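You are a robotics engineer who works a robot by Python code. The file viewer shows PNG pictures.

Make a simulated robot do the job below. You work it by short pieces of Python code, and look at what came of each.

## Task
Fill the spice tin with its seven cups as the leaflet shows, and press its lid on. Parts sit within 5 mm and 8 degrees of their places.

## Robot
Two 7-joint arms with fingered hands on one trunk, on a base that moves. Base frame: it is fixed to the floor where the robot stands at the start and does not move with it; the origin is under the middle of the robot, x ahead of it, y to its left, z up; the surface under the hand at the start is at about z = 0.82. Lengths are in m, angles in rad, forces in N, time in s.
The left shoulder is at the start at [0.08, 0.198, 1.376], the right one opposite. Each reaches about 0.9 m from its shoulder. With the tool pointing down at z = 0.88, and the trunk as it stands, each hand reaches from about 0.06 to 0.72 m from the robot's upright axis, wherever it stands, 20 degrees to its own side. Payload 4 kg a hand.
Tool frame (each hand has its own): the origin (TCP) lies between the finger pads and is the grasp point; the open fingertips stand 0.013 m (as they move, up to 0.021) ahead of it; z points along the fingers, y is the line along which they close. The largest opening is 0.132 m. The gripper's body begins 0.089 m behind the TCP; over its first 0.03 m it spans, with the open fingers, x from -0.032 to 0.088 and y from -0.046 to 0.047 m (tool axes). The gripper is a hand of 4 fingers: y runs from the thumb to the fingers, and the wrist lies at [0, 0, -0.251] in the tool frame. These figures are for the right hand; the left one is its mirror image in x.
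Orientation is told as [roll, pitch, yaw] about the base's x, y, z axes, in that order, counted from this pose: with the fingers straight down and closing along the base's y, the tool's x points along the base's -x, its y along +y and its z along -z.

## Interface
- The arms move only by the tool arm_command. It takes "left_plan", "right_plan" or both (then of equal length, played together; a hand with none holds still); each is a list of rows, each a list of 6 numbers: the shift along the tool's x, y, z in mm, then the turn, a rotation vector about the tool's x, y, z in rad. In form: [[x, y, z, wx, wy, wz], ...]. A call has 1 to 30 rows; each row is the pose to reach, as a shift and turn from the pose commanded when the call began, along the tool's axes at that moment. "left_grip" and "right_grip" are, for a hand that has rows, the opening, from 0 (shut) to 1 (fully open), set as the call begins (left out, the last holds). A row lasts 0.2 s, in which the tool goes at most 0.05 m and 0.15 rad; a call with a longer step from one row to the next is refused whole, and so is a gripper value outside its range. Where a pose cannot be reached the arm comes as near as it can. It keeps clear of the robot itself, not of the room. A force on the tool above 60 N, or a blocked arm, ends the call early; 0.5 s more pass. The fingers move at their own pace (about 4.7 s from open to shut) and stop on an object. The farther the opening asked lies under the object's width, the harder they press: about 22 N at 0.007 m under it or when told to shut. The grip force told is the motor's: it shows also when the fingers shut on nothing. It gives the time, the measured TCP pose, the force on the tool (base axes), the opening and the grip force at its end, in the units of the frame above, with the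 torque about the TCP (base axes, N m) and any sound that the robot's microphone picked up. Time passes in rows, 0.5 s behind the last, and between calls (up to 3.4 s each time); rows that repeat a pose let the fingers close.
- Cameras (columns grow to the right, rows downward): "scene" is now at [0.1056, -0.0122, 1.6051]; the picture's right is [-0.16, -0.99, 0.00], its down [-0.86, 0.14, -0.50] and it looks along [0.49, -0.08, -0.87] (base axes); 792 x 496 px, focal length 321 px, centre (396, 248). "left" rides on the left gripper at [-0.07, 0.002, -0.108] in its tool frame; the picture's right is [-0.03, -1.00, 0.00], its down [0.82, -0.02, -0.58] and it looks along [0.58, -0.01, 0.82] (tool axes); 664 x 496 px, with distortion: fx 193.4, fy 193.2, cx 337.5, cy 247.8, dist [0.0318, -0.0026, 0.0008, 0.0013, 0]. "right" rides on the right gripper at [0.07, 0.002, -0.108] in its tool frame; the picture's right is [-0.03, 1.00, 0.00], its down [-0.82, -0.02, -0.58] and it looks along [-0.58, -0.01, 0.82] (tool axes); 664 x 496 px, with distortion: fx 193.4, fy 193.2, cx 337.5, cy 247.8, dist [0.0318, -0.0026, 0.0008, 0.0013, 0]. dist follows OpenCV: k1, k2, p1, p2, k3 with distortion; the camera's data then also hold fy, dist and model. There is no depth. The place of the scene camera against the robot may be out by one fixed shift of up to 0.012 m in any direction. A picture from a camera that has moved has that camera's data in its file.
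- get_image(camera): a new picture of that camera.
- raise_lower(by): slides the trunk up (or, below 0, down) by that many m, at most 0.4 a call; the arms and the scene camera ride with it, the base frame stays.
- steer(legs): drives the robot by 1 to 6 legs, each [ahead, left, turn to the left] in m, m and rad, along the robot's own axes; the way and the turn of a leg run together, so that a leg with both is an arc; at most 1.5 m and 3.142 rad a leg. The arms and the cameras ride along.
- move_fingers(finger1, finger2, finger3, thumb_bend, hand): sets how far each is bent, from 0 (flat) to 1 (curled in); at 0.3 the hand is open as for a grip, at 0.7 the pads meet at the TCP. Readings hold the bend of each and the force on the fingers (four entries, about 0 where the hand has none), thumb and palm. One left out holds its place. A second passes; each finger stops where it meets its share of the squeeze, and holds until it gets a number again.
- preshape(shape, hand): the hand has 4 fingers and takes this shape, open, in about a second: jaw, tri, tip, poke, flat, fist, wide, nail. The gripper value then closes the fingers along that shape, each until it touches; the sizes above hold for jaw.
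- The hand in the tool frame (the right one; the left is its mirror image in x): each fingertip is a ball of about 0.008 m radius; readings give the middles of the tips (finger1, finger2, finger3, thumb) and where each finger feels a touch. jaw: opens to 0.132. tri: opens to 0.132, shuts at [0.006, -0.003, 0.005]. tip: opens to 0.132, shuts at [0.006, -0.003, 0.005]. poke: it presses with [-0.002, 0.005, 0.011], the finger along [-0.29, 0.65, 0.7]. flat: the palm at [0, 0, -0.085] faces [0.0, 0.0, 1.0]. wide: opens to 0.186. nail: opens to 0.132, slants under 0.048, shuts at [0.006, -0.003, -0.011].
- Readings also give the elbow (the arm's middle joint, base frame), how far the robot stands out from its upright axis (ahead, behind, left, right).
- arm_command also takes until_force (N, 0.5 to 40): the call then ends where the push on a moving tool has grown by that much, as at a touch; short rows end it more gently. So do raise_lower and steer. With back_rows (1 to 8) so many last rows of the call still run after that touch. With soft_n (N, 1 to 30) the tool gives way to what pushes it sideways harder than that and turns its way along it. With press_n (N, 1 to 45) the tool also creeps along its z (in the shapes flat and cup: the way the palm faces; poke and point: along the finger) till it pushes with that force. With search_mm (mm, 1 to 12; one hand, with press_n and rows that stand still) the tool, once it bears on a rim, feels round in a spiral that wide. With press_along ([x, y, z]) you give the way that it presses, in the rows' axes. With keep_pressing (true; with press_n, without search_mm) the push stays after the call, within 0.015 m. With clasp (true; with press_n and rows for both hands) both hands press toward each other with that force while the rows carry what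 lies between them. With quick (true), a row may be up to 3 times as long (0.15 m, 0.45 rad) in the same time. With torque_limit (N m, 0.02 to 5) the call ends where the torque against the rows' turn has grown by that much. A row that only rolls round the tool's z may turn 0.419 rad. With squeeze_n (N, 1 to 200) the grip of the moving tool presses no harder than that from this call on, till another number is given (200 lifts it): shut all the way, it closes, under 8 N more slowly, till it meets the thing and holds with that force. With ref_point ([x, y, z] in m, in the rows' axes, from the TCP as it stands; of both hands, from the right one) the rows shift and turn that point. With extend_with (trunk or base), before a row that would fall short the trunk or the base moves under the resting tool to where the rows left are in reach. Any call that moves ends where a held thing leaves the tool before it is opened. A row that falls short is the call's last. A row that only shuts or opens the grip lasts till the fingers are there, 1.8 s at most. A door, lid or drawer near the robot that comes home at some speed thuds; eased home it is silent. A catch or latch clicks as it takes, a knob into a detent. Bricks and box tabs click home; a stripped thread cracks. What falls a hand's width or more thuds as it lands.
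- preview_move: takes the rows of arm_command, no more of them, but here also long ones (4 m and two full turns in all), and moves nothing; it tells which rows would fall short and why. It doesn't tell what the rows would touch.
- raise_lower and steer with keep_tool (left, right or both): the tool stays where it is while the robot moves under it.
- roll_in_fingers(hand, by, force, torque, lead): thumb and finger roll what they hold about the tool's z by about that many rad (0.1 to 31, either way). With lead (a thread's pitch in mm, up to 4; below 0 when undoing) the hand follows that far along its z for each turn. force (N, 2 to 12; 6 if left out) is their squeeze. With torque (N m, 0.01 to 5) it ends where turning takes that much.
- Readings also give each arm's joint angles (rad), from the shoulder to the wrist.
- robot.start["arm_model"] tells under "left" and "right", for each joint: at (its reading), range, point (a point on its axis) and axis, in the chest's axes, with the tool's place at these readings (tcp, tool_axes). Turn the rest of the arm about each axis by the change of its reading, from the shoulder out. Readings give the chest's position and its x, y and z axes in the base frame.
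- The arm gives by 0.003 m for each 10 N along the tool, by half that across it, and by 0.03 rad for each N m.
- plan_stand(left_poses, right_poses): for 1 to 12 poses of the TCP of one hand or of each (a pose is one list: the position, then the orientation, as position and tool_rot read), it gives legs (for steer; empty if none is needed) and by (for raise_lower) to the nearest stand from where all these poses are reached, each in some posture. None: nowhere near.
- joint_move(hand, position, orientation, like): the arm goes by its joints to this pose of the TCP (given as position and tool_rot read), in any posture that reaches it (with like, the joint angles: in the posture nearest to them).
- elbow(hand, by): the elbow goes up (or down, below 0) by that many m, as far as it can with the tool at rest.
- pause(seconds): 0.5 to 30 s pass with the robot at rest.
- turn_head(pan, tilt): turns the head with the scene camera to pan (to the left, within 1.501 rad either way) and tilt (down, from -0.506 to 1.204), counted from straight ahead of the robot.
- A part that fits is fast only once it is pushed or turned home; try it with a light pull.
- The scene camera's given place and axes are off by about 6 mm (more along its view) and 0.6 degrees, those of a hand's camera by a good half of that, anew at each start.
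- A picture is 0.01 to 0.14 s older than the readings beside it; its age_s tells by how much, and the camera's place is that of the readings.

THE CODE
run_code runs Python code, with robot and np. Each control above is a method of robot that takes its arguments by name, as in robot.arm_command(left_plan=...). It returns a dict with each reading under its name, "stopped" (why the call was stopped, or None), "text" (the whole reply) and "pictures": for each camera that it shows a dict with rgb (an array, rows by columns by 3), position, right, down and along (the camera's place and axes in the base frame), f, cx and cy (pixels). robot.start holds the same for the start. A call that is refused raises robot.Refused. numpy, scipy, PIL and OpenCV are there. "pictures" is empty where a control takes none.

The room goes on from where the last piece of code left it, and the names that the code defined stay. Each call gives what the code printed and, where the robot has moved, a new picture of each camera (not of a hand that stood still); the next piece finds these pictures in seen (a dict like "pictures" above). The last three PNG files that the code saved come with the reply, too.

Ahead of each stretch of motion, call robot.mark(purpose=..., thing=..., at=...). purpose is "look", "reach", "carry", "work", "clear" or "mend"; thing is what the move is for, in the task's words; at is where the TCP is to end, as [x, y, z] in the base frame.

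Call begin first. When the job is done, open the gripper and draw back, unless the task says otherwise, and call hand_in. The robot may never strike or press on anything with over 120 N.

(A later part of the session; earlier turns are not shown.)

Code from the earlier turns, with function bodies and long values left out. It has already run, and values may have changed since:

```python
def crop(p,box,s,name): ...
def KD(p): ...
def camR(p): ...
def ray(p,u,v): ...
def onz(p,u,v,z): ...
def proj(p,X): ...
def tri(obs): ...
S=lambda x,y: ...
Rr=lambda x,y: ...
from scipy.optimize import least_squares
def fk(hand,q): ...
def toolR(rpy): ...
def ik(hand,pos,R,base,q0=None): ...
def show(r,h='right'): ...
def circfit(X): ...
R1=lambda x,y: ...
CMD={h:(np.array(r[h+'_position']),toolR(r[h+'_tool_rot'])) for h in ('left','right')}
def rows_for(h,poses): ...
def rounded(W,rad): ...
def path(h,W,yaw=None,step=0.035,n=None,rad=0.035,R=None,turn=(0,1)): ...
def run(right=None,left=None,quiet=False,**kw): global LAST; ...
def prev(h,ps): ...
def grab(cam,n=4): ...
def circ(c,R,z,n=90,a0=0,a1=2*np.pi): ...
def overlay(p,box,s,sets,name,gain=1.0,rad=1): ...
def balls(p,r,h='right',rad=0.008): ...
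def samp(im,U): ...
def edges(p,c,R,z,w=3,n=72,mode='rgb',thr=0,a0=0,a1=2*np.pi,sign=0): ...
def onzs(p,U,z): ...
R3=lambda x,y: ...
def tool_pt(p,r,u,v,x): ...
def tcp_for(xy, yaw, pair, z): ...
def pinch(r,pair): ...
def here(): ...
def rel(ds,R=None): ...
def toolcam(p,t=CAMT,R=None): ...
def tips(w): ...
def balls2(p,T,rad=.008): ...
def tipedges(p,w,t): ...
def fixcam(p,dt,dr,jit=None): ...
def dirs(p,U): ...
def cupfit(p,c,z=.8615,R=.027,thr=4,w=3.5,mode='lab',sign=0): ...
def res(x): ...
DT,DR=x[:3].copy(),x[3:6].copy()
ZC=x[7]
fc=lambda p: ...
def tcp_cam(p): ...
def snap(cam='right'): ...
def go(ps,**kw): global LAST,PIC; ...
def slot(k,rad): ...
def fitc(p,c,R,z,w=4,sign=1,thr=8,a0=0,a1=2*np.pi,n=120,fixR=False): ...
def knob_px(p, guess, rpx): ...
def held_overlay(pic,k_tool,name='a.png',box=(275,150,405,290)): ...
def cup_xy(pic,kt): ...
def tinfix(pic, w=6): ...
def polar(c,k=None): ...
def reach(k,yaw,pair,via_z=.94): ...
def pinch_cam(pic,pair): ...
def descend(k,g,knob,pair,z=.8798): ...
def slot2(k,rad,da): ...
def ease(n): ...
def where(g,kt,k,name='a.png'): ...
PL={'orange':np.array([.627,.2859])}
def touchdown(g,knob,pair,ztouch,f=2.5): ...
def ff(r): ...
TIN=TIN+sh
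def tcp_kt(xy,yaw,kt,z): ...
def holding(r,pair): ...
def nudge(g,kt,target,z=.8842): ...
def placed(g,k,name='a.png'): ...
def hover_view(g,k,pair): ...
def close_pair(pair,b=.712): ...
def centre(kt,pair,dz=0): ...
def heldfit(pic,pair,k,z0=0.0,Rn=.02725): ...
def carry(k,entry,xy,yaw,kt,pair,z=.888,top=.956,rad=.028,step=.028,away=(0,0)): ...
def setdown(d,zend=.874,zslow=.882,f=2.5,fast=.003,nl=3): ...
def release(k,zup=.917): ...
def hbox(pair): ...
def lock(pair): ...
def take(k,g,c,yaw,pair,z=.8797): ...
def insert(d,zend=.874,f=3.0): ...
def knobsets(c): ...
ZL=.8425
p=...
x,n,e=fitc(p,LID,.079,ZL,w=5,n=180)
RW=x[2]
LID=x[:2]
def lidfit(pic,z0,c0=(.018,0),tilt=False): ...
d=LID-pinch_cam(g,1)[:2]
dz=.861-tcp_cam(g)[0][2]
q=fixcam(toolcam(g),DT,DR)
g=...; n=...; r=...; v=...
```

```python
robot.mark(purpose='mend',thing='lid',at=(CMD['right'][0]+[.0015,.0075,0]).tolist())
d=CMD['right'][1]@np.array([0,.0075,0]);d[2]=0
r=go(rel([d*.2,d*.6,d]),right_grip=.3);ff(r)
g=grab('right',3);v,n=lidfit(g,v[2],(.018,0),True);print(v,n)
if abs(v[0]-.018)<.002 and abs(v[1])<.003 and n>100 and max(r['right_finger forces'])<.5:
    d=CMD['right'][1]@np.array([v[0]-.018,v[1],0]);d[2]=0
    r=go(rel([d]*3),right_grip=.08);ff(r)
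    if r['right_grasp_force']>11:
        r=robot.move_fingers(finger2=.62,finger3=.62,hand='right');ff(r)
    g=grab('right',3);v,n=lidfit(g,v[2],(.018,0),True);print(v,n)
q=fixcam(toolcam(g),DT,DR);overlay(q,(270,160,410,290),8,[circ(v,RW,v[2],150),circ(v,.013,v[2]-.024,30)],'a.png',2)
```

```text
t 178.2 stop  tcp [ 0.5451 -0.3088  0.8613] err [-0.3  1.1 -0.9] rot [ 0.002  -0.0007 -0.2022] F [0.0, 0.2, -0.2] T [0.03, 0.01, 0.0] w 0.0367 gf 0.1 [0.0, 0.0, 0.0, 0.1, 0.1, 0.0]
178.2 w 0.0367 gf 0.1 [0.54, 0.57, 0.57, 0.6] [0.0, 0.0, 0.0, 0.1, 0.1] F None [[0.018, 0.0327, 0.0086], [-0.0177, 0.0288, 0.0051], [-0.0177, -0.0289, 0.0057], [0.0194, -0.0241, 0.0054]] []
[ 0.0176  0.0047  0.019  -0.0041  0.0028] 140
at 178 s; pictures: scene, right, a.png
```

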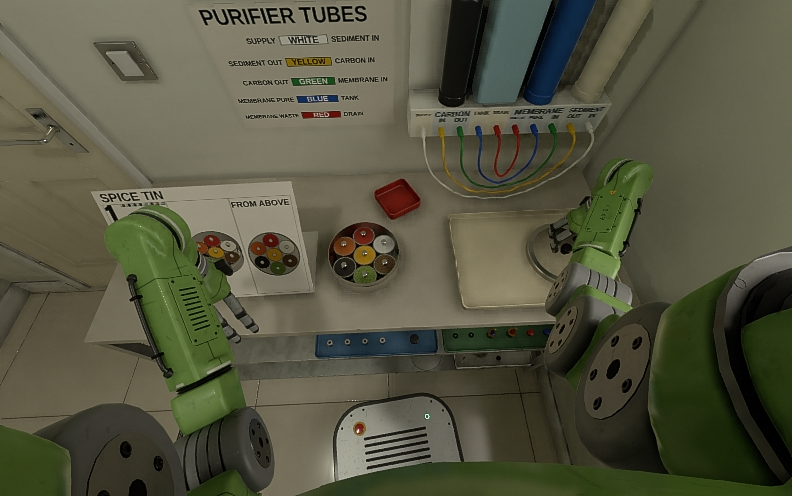

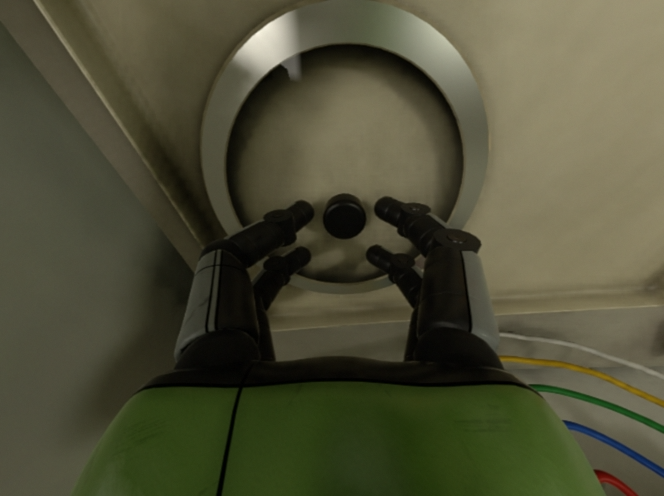

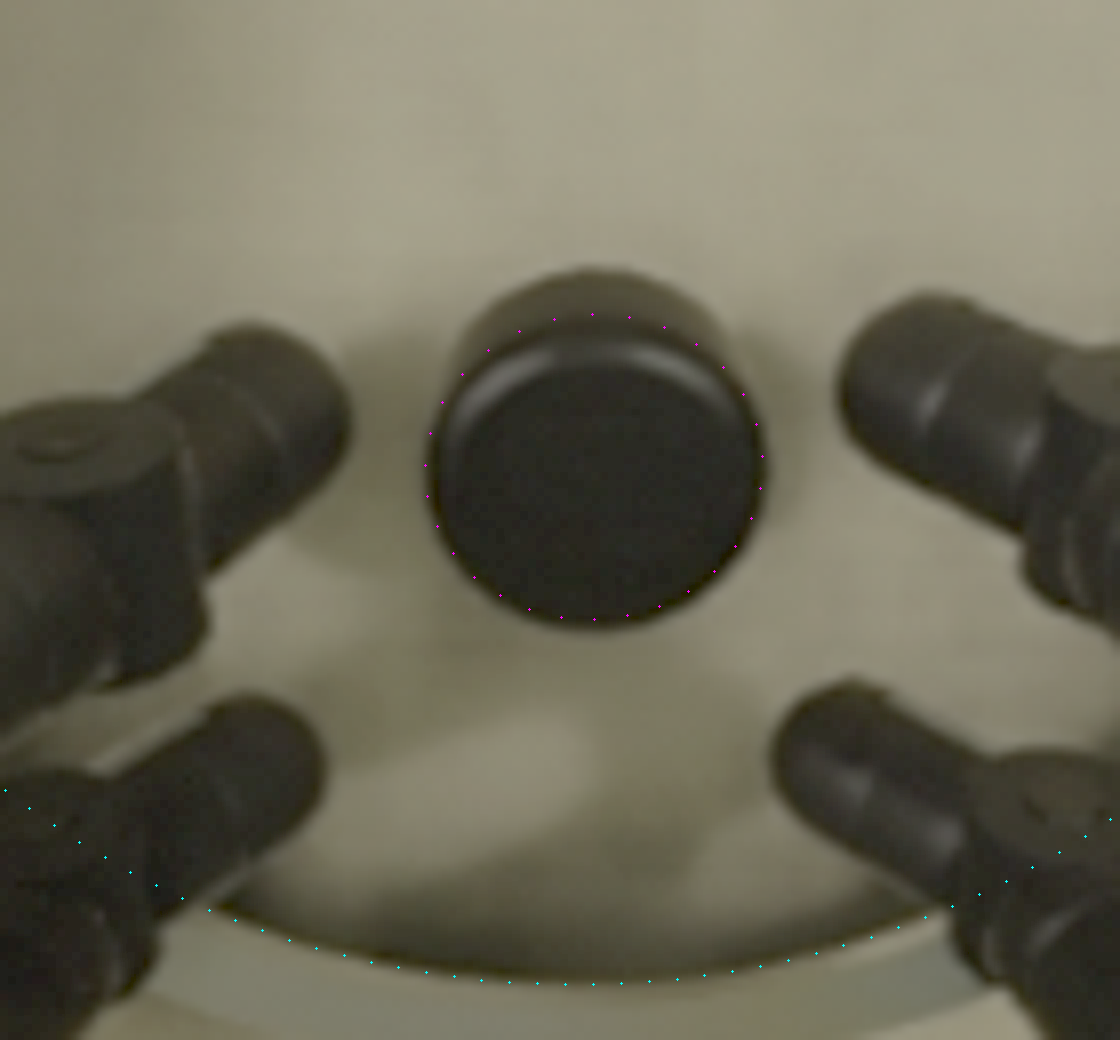

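```python
d=CMD['right'][1]@np.array([v[0]-.018,v[1],0]);d[2]=0
r=go(rel([d*.5,d,d]),right_grip=.33);ff(r)
g=grab('right',3);v,n=lidfit(g,v[2],(.018,0),True);print(v,n)
```

```text
t 179.1 stop  tcp [ 0.5475 -0.3058  0.8616] err [ 0.8 -0.5 -0.6] rot [ 0.0016 -0.0005 -0.2033] F [0.2, 0.0, -0.1] T [-0.02, 0.03, 0.01] w 0.0443 gf 0.1 [0.1, 0.1, 0.0, 0.0, 0.0, 0.0]
179.1 w 0.0443 gf 0.1 [0.57, 0.56, 0.57, 0.56] [0.1, 0.1, 0.0, 0.0, 0.0] F None [[0.0184, 0.0307, 0.0061], [-0.0178, 0.03, 0.005], [-0.0176, -0.0297, 0.0056], [0.019, -0.0301, 0.0052]] []
[ 0.0185  0.0009  0.0194 -0.004   0.0032] 140
at 179 s; pictures: scene, right
```

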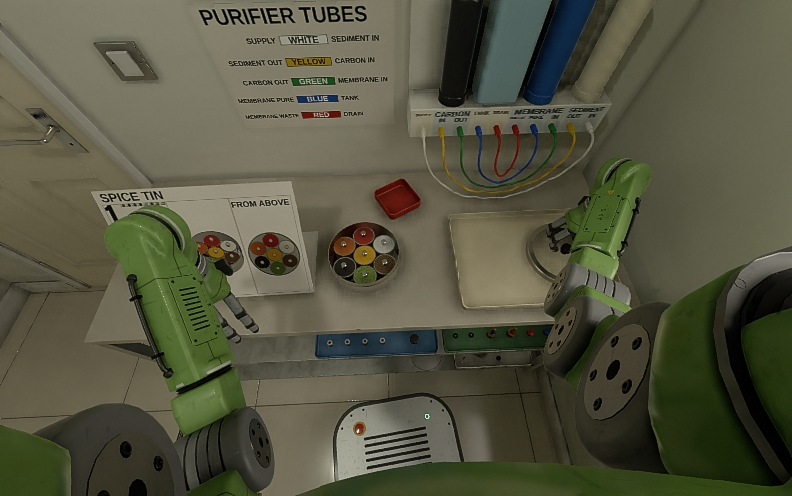

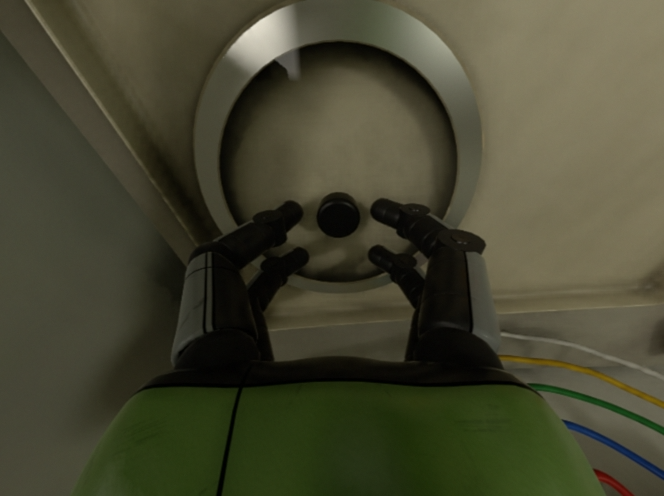

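```python
r=go(rel([[0,.0003,0]]*4),right_grip=.08);ff(r)
if r['right_grasp_force']>11:
    r=robot.move_fingers(finger2=.62,finger3=.62,hand='right');ff(r)
g=grab('right',3);v,n=lidfit(g,v[2],(.018,0),True);print(v,n)
q=fixcam(toolcam(g),DT,DR);overlay(q,(270,160,410,290),8,[circ(v,RW,v[2],150),circ(v,.013,v[2]-.024,30)],'a.png',2)
```

```text
t 181.2 stop  tcp [ 0.5474 -0.306   0.8614] err [ 0.7 -0.9 -0.8] rot [ 0.0024 -0.0007 -0.2025] F [-1.4, 0.4, 0.7] T [0.02, -0.01, 0.02] w 0.0157 gf 16.5 [17.6, 0.0, 0.0, 0.0, 18.0, 0.0]
  + left_mean force [0.13, 0.07, 0.03]
  + right_mean force [-0.46, -0.04, -0.03]
  + right_touch [[0.017, 0.0155, 0.006], None, None, [0.0187, -0.0117, 0.0058]]
181.2 w 0.0157 gf 16.5 [0.63, 0.72, 0.72, 0.65] [17.6, 0.0, 0.0, 0.0, 18.0] F [-0.46, -0.04, -0.03] [[0.0173, 0.0201, 0.0054], [-0.0177, 0.0049, 0.0011], [-0.0178, -0.0066, 0.001], [0.019, -0.0171, 0.006]] [[0.017, 0.0155, 0.006], [0.0187, -0.0117, 0.0058]]
182.2 w 0.0216 gf 17.2 [0.63, 0.62, 0.62, 0.65] [16.8, 0.1, 0.0, 0.1, 17.4] F [-0.51, -0.2, 0.0] [[0.0178, 0.0186, 0.0062], [-0.0181, 0.021, 0.0043], [-0.0178, -0.0214, 0.0054], [0.0179, -0.0177, 0.006]] [[0.0165, 0.0145, 0.0056], [0.0184, -0.0116, 0.0067]]
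[ 0.0179  0.0011  0.0192 -0.0054  0.0031] 139
at 182 s; pictures: scene, right, a.png
```

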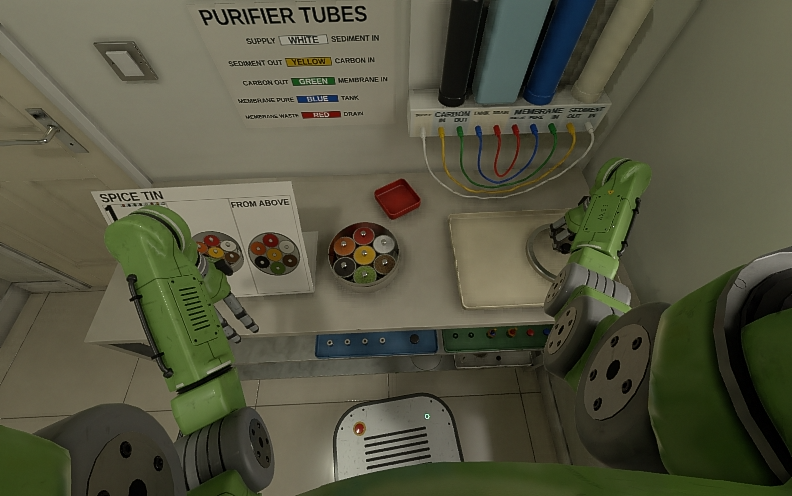

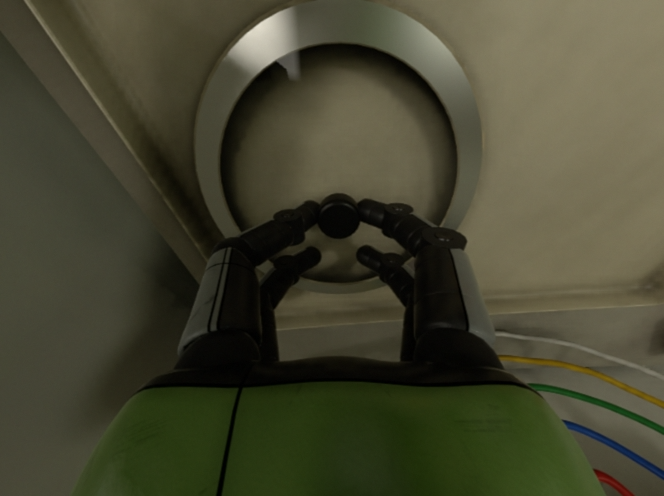

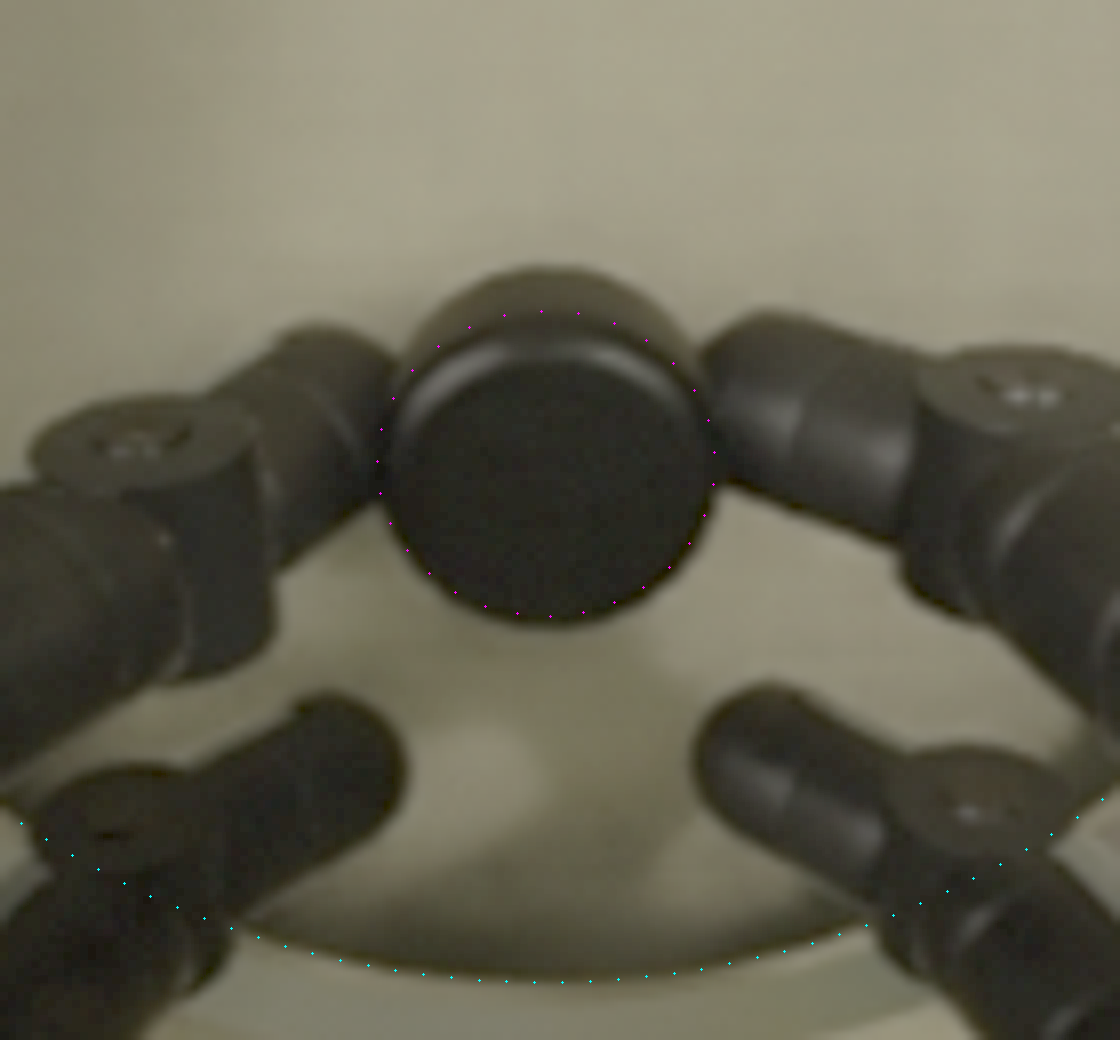

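```python
robot.mark(purpose='carry',thing='lid',at=tcp_for(TIN,-.2,1,.907).tolist())
r=go(rel([[0,0,.002],[0,.001,.007],[0,.002,.014]]));ff(r)
g=grab('right',3);v,n=lidfit(g,v[2],v[:2],True);print(v,n)
if holding(r,1) and np.abs(v[3:]).max()<.04 and n>100:
    p0=CMD['right'][0];tg=tcp_kt(TIN-[.0008,-.0005],-.2,v[:3],.931)
    ps=path('right',[p0+[.005,.02,.07],[tg[0],tg[1]-.003,.948],tg],step=.03,rad=.04);t=prev('right',ps);print(t,len(ps))
    if len(ps)>30: ps=path('right',[p0+[.005,.02,.07],[tg[0],tg[1]-.003,.948],tg],n=30,rad=.04)
    if 'short' not in t:
        r=go(ps);ff(r);g=grab('right',3);print(lidfit(g,v[2],v[:2],True))
```

```text
t 183.3 stop  tcp [ 0.5454 -0.3016  0.8757] err [-1.4  1.5 -0.5] rot [ 0.0018 -0.0014 -0.2026] F [-0.1, 0.0, -1.3] T [-0.02, -0.06, -0.02] w 0.0216 gf 17.1 [16.6, 0.0, 0.0, 0.1, 17.0, 0.0]
  + right_touch [[0.0172, 0.0145, 0.0066], None, None, [0.0182, -0.0116, 0.0058]]
183.3 w 0.0216 gf 17.1 [0.63, 0.62, 0.62, 0.65] [16.6, 0.0, 0.0, 0.1, 17.0] F None [[0.0178, 0.0186, 0.0062], [-0.0181, 0.021, 0.0043], [-0.0178, -0.0214, 0.0054], [0.018, -0.0166, 0.0048]] [[0.0172, 0.0145, 0.0066], [0.0182, -0.0116, 0.0058]]
[0.0176 0.0013 0.0184 0.0077 0.0031] 96
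at 183 s; pictures: scene, right
```

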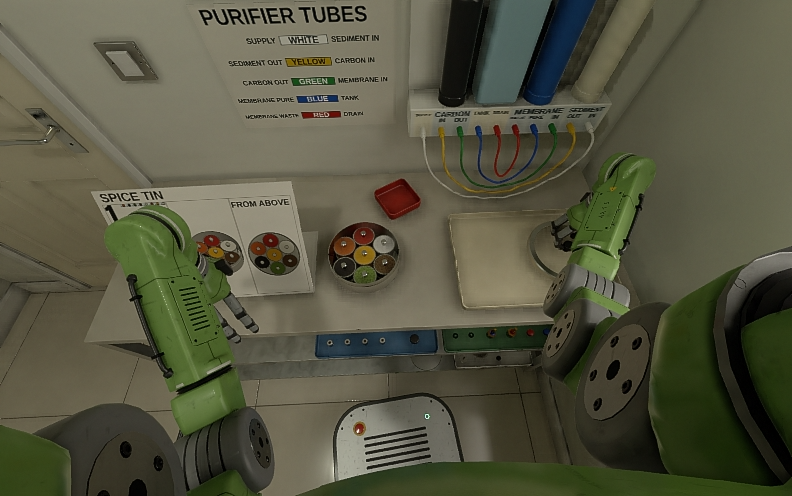

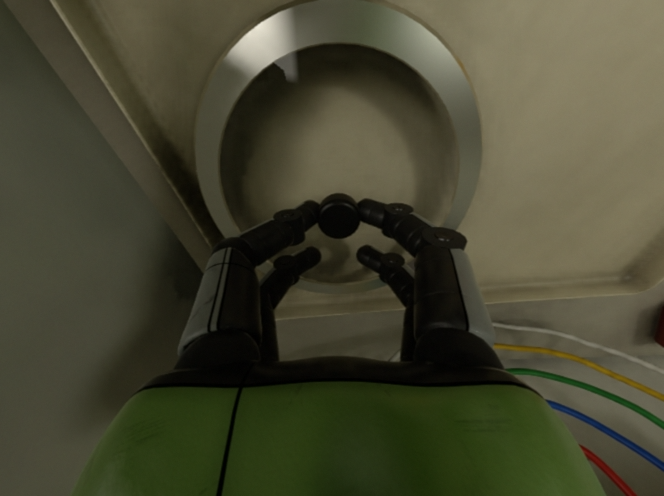

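```python
vL=np.array([.0179,.0011,.0192])
p0=CMD['right'][0];tg=tcp_kt(TIN-[.0008,-.0005],-.2,vL,.931)
W=[p0+[.005,.03,.07],[tg[0],tg[1]-.003,.948],tg]
ps=path('right',W,n=28,rad=.05);t=prev('right',ps);print(t,len(ps))
if 'short' not in t:
    r=go(ps);ff(r);g=grab('right',3);v,n=lidfit(g,vL[2],vL[:2],True);print(v,n)
```

```text
every row is in reach 28
t 189.7 stop  tcp [0.6106 0.2347 0.9305] err [ 0.5 -0.7 -0.5] rot [ 0.0011 -0.0006 -0.2029] F [-0.2, 0.4, -2.1] T [0.01, -0.05, 0.02] w 0.0216 gf 16.9 [16.6, 0.0, 0.0, 0.1, 17.0, 0.0]
  + right_touch [[0.0163, 0.0154, 0.0061], None, None, [0.0183, -0.0122, 0.0062]]
189.7 w 0.0216 gf 16.9 [0.63, 0.62, 0.62, 0.65] [16.6, 0.0, 0.0, 0.1, 17.0] F None [[0.018, 0.0199, 0.0066], [-0.0181, 0.021, 0.0043], [-0.0178, -0.0214, 0.0054], [0.018, -0.0166, 0.0048]] [[0.0163, 0.0154, 0.0061], [0.0183, -0.0122, 0.0062]]
[ 0.0174  0.0011  0.0165  0.0026 -0.0013] 112
at 190 s; pictures: scene, right
```

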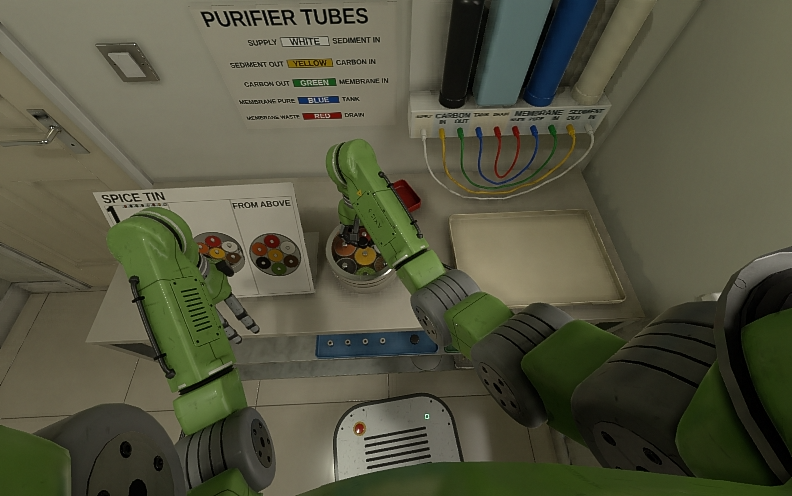

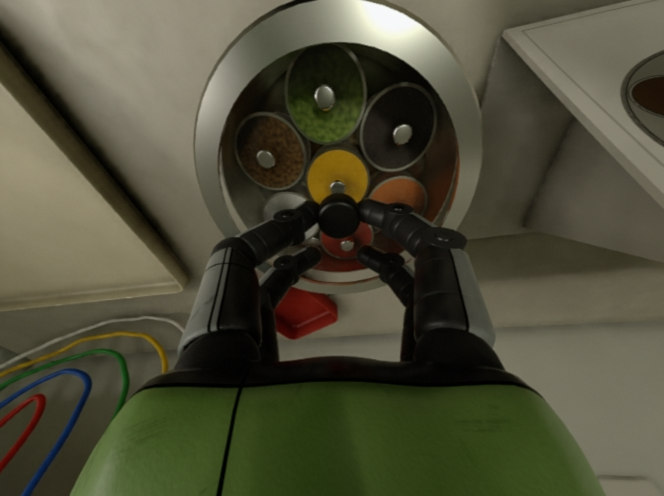

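```python
PL.update(orange=np.array([.6286,.2891]),black=np.array([.5656,.2936]),green=np.array([.5329,.2444]),brown=np.array([.558,.1903]),red=np.array([.6523,.2353]),yellow=np.array([.5929,.2393]))
def cupsfix(pic):
    p=fc(pic);E=[]
    for k in ('orange','black','green','brown','yellow','red'):
        kw=dict(mode='gray',sign=1,thr=4) if k=='black' else dict(mode='lab',thr=2.5)
        c,m=cupfit(p,PL[k],z=ZC+.001,w=3.5,**kw);print(k,(1000*(c[:2]-PL[k])).round(1),c[2].round(4),m,end=' | ')
        if m<25 or abs(c[2]-.027)>.001: continue
        e=edges(p,c[:2],c[2],ZC+.001,w=2,**kw);e=e[np.abs(np.linalg.norm(onzs(p,e,ZC+.001)[:,:2]-c[:2],axis=1)-c[2])<.0006];E.append((k,e))
    def f(d):
        q=dict(p);q['position']=p['position']+d[:3]
        return np.concatenate([1000*(np.linalg.norm(onzs(q,e,ZC+.001)[:,:2]-PL[k],axis=1)-.027-d[3])/.4 for k,e in E]+[d/.002])
    d=least_squares(f,np.zeros(4),x_scale=.001,loss='soft_l1').x[:3];q=dict(p);q['position']=p['position']+d;print();return q,d
def lidpos(g):
    q,d=cupsfix(g);t,Rm=tcp_cam(g);L=t+d+Rm@vL;print('fix',d,'lid top centre',L,'offset mm',(1000*(L[:2]-TIN)).round(1));return q,L
q,L=lidpos(g)
overlay(q,(170,0,500,300),4,[circ(L,RW,L[2],150),circ(L,.013,L[2]+.024,30)]+[circ(v_,.027,ZC+.001,50) for v_ in PL.values()],'a.png',1.6)
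overlay(grab('left',3),(270,260,410,365),8,[],'b.png',1.5)
```

```text
orange [-1.1  0.4] 0.0267 31 | black [-0.7  0.2] 0.027 72 | green [-0.7  0.1] 0.0271 49 | brown [-0.7  0. ] 0.0269 41 | yellow [-0.6 -0. ] 0.0273 56 | red [-1.2  0. ] 0.0268 38 | 
fix [ 0.0007 -0.0001  0.0001] lid top centre [0.594  0.2393 0.9114] offset mm [ 0.5 -0.3]
at 190 s; pictures: a.png, b.png
```

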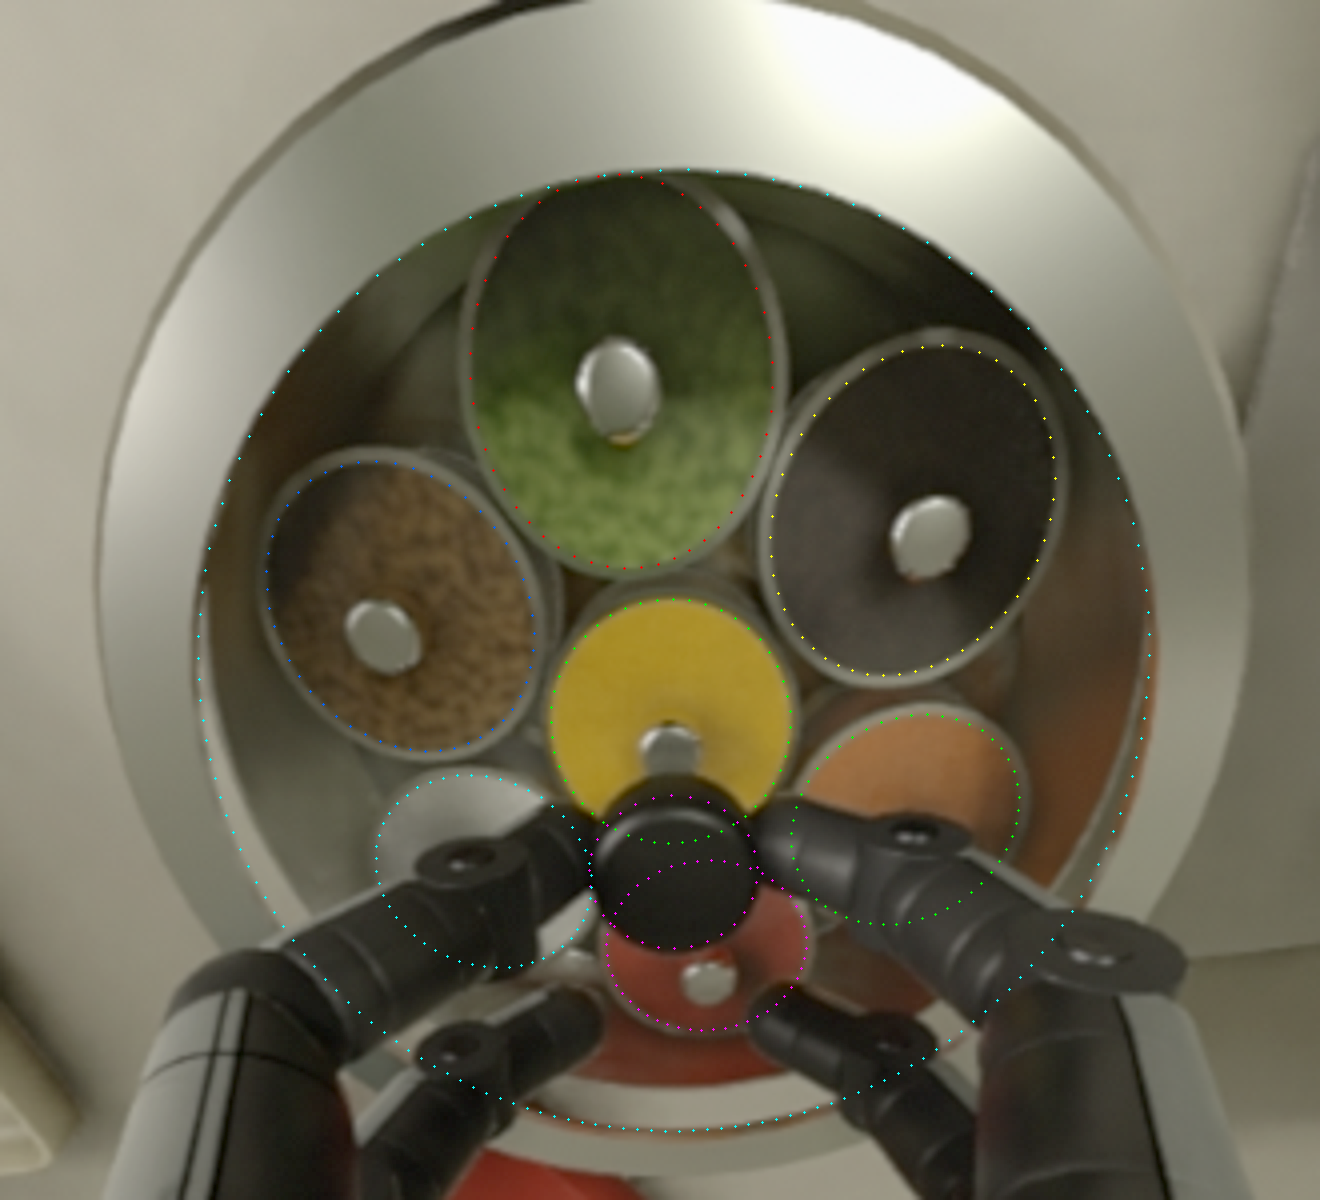

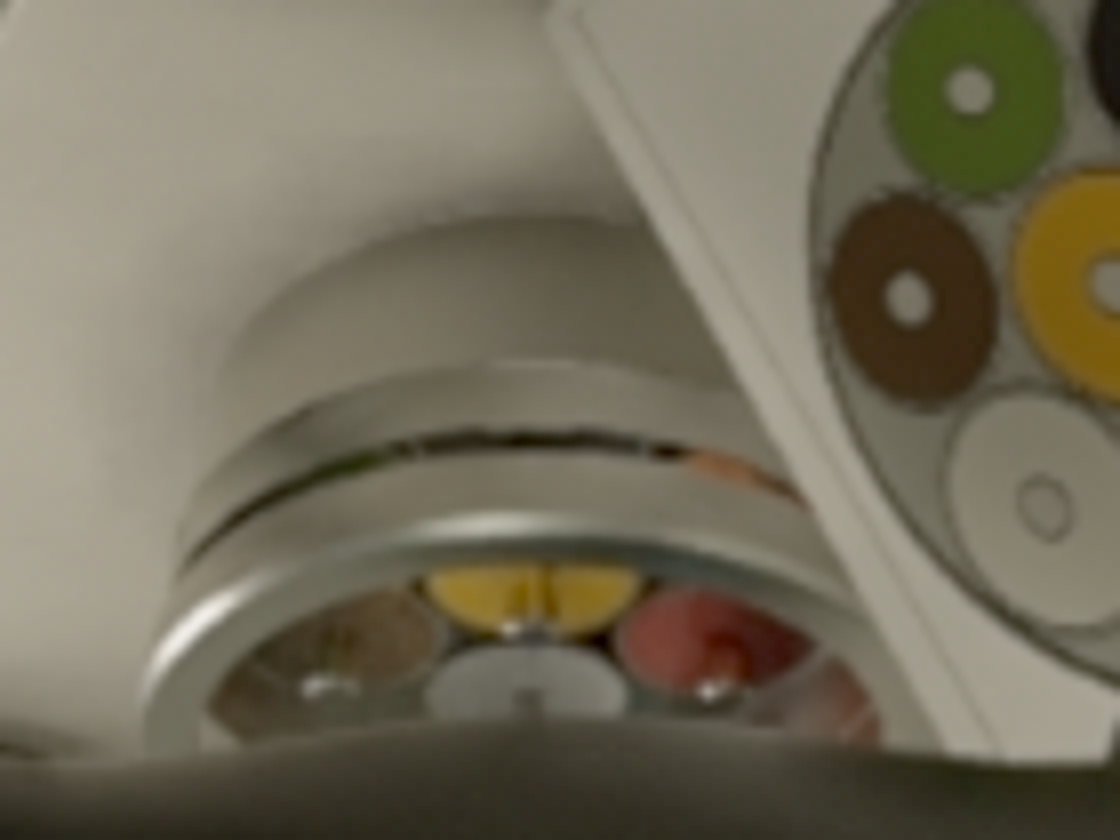

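```python
z=tcp_cam(g)[0][2];zs=[z-.002,z-.005,z-.0075]+list(np.arange(z-.0092,.902,-.0015))
r=go(rel([[-.0008*min(1,(i+1)/2),.0003*min(1,(i+1)/2),q_-z] for i,q_ in enumerate(zs)]),until_force=6);ff(r);print(r['text'].split('head pan')[1])
g=grab('right',3);q,L=lidpos(g);print(lidfit(g,vL[2],vL[:2],True))
overlay(q,(170,0,500,300),4,[circ(L,RW,L[2],150),circ(L,.013,L[2]+.024,30)]+[circ(v_,.027,ZC+.001,50) for v_ in PL.values()],'a.png',1.6)
overlay(grab('left',3),(270,260,410,365),8,[],'b.png',1.5)
```

```text
(resync) t 193.6 stop stopped in row 16 (right hand): the force on the tool change tcp [0.609  0.2361 0.9086] err [-0.2  0.3  4.8] rot [ 0.0017 -0.0009 -0.2013] F [-0.4, 0.1, -0.3] T [0.04, 0.0, -0.02] w 0.0218 gf 17.5 [17.1, 0.0, 0.0, 0.0, 17.7, 0.0]
  + right_touch [[0.0166, 0.015, 0.0062], None, None, [0.0174, -0.0123, 0.0055]]
193.6 w 0.0218 gf 17.5 [0.63, 0.62, 0.62, 0.65] [17.1, 0.0, 0.0, 0.0, 17.7] F None [[0.018, 0.0188, 0.0063], [-0.0181, 0.021, 0.0043], [-0.0178, -0.0214, 0.0054], [0.0175, -0.0172, 0.0071]] [[0.0166, 0.015, 0.0062], [0.0174, -0.0123, 0.0055]]
, tilt: [-0.162, 1.049]
stopped in row 16 (right hand): the force on the tool changed by as much as was asked; the commanded pose now lies on the row's line, as far along as the tool got
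orange [-0.3  1. ] 0.0269 35 | black [-0.2  0.6] 0.027 61 | green [-0.3  0.5] 0.027 44 | brown [-0.1  0.4] 0.0269 35 | yellow [-0.2  0.5] 0.0272 41 | red [-0.3  0.5] 0.0265 42 | 
fix [ 0.0003 -0.0006 -0.    ] lid top centre [0.592  0.2402 0.8893] offset mm [-1.5  0.6]
(array([ 0.0175,  0.0013,  0.0164,  0.0003, -0.0007]), 123)
at 194 s; pictures: scene, right, a.png, b.png
```

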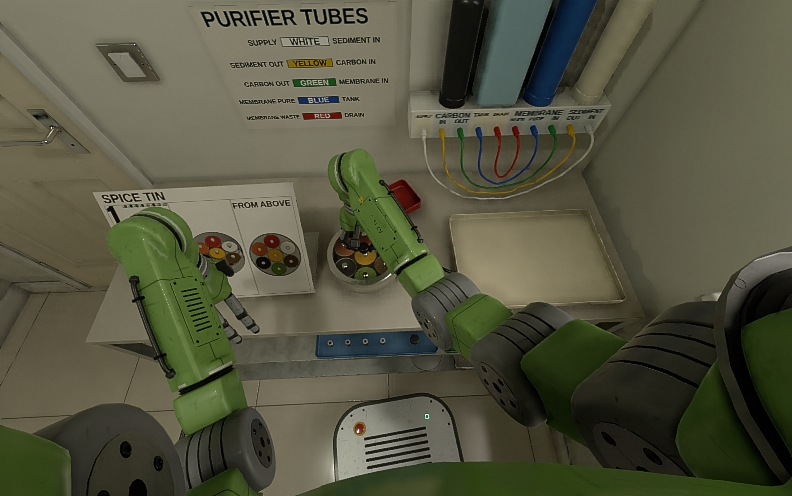

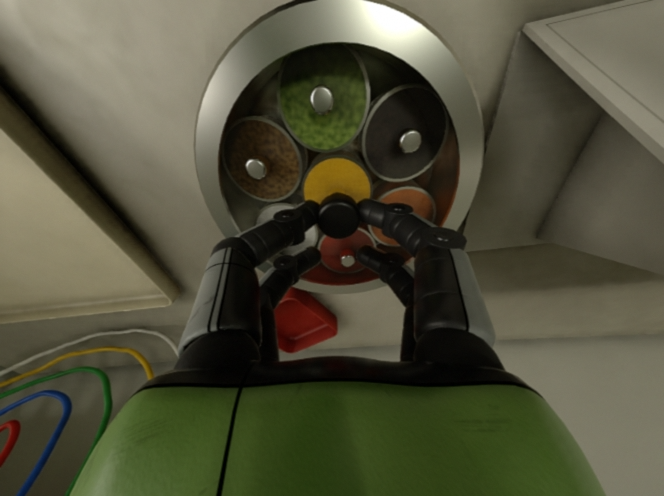

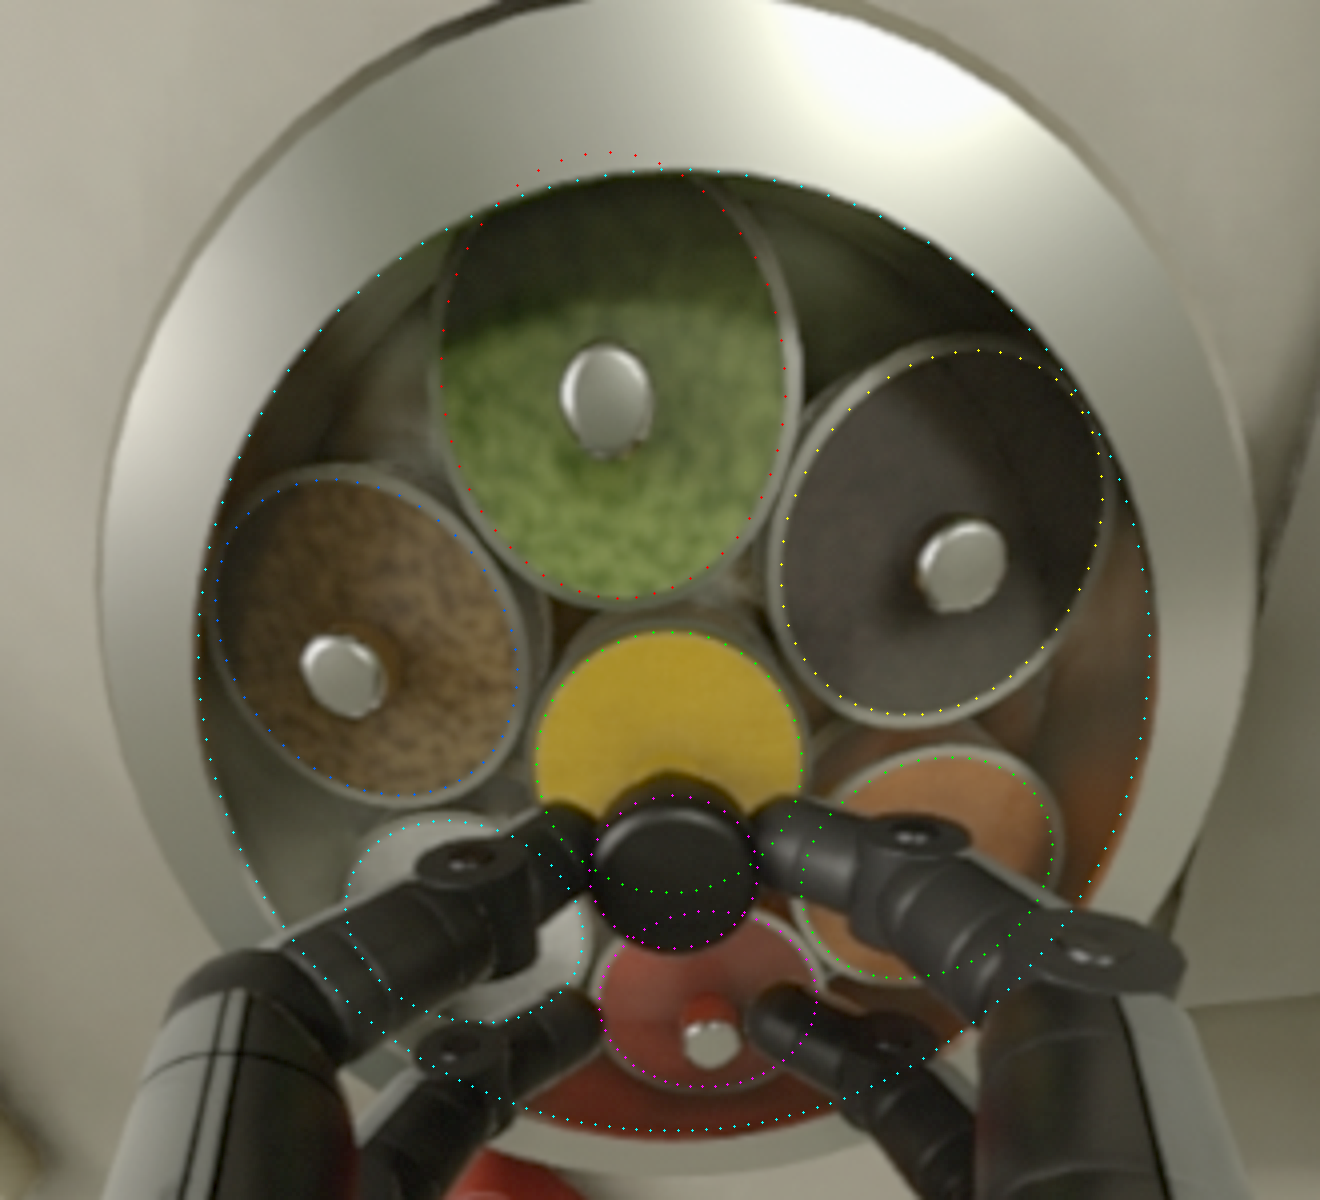

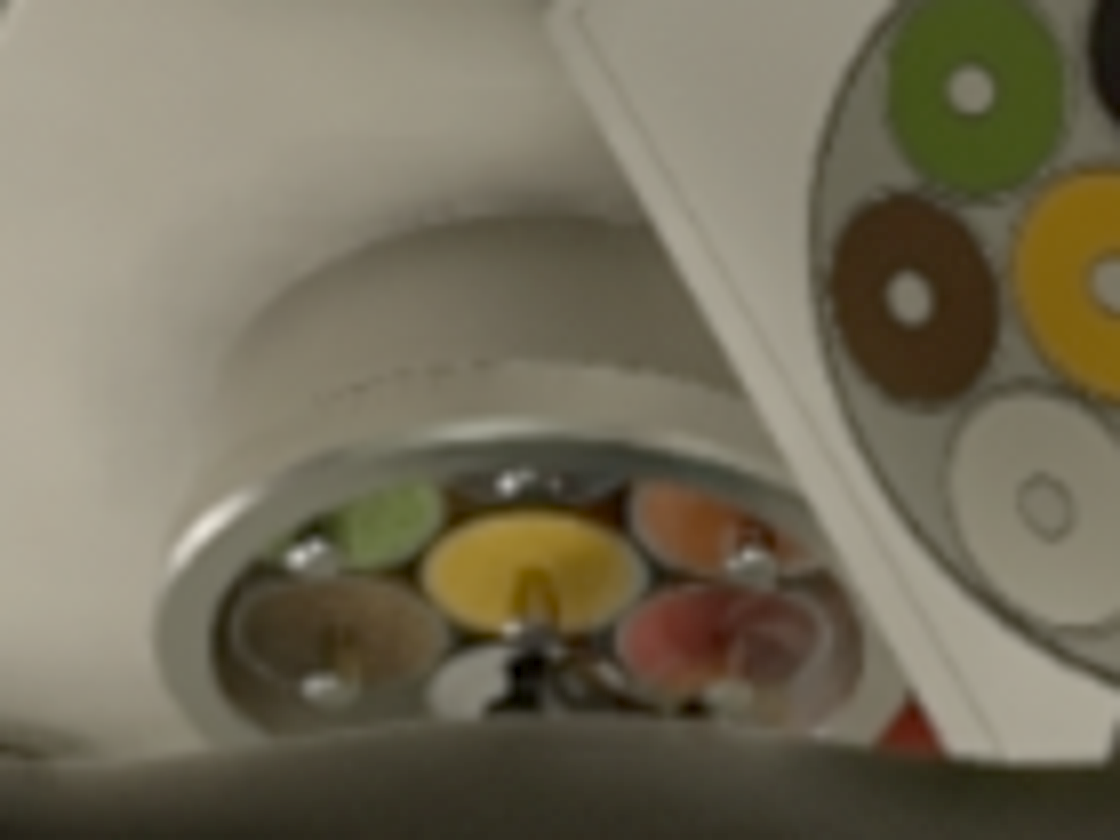

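```python
robot.mark(purpose='work',thing='lid',at=[.6098,.2356,.904])
r=go(rel([[.0007,-.0004,0]]*7),press_n=22);ff(r);print(r['text'].split('head pan')[1])
g=grab('right',3);q,L=lidpos(g);print(lidfit(g,vL[2],vL[:2],True))
overlay(q,(170,0,500,300),4,[circ(L,RW,L[2],150),circ(L,.013,L[2]+.024,30)]+[circ(v_,.027,ZC+.001,50) for v_ in PL.values()],'a.png',1.6)
overlay(grab('left',3),(270,260,410,365),8,[],'b.png',1.5)
```

```text
(resync) t 195.1 stop  tcp [0.6097 0.2372 0.9059] err [ 0.   1.5 -2.7] rot [ 0.006   0.0055 -0.2013] F [-6.8, -3.3, 19.7] T [-0.03, 0.39, 0.12] w 0.0218 gf 22.8 [19.9, 0.0, 0.1, 0.0, 25.3, 0.1]
  + left_mean force [0.22, 0.27, -0.01]
  + right_mean force [-4.75, -3.24, 17.76]
  + right_touch [[0.0173, 0.0133, 0.0062], None, None, [0.0182, -0.013, 0.0056]]
  + heard snap
195.1 w 0.0218 gf 22.8 [0.64, 0.62, 0.62, 0.64] [19.9, 0.0, 0.1, 0.0, 25.3] F [-4.75, -3.24, 17.76] [[0.0182, 0.0191, 0.0047], [-0.0181, 0.021, 0.0043], [-0.0178, -0.0214, 0.0054], [0.0195, -0.0185, 0.0057]] [[0.0173, 0.0133, 0.0062], [0.0182, -0.013, 0.0056]]
, tilt: [-0.162, 1.049]
heard: snap
orange [0.3 1.7] 0.0269 39 | black [0.3 1.7] 0.0271 63 | green [0.1 1.5] 0.0271 45 | brown [0.1 1.4] 0.0269 38 | yellow [0.2 1.3] 0.0273 40 | red [0.3 1. ] 0.0265 37 | 
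fix [-0.0001 -0.0015 -0.0004] lid top centre [0.5923 0.2405 0.8864] offset mm [-1.2  0.9]
(array([ 0.0179,  0.0005,  0.0147, -0.0033, -0.0025]), 118)
at 195 s; pictures: scene, right, a.png, b.png
```

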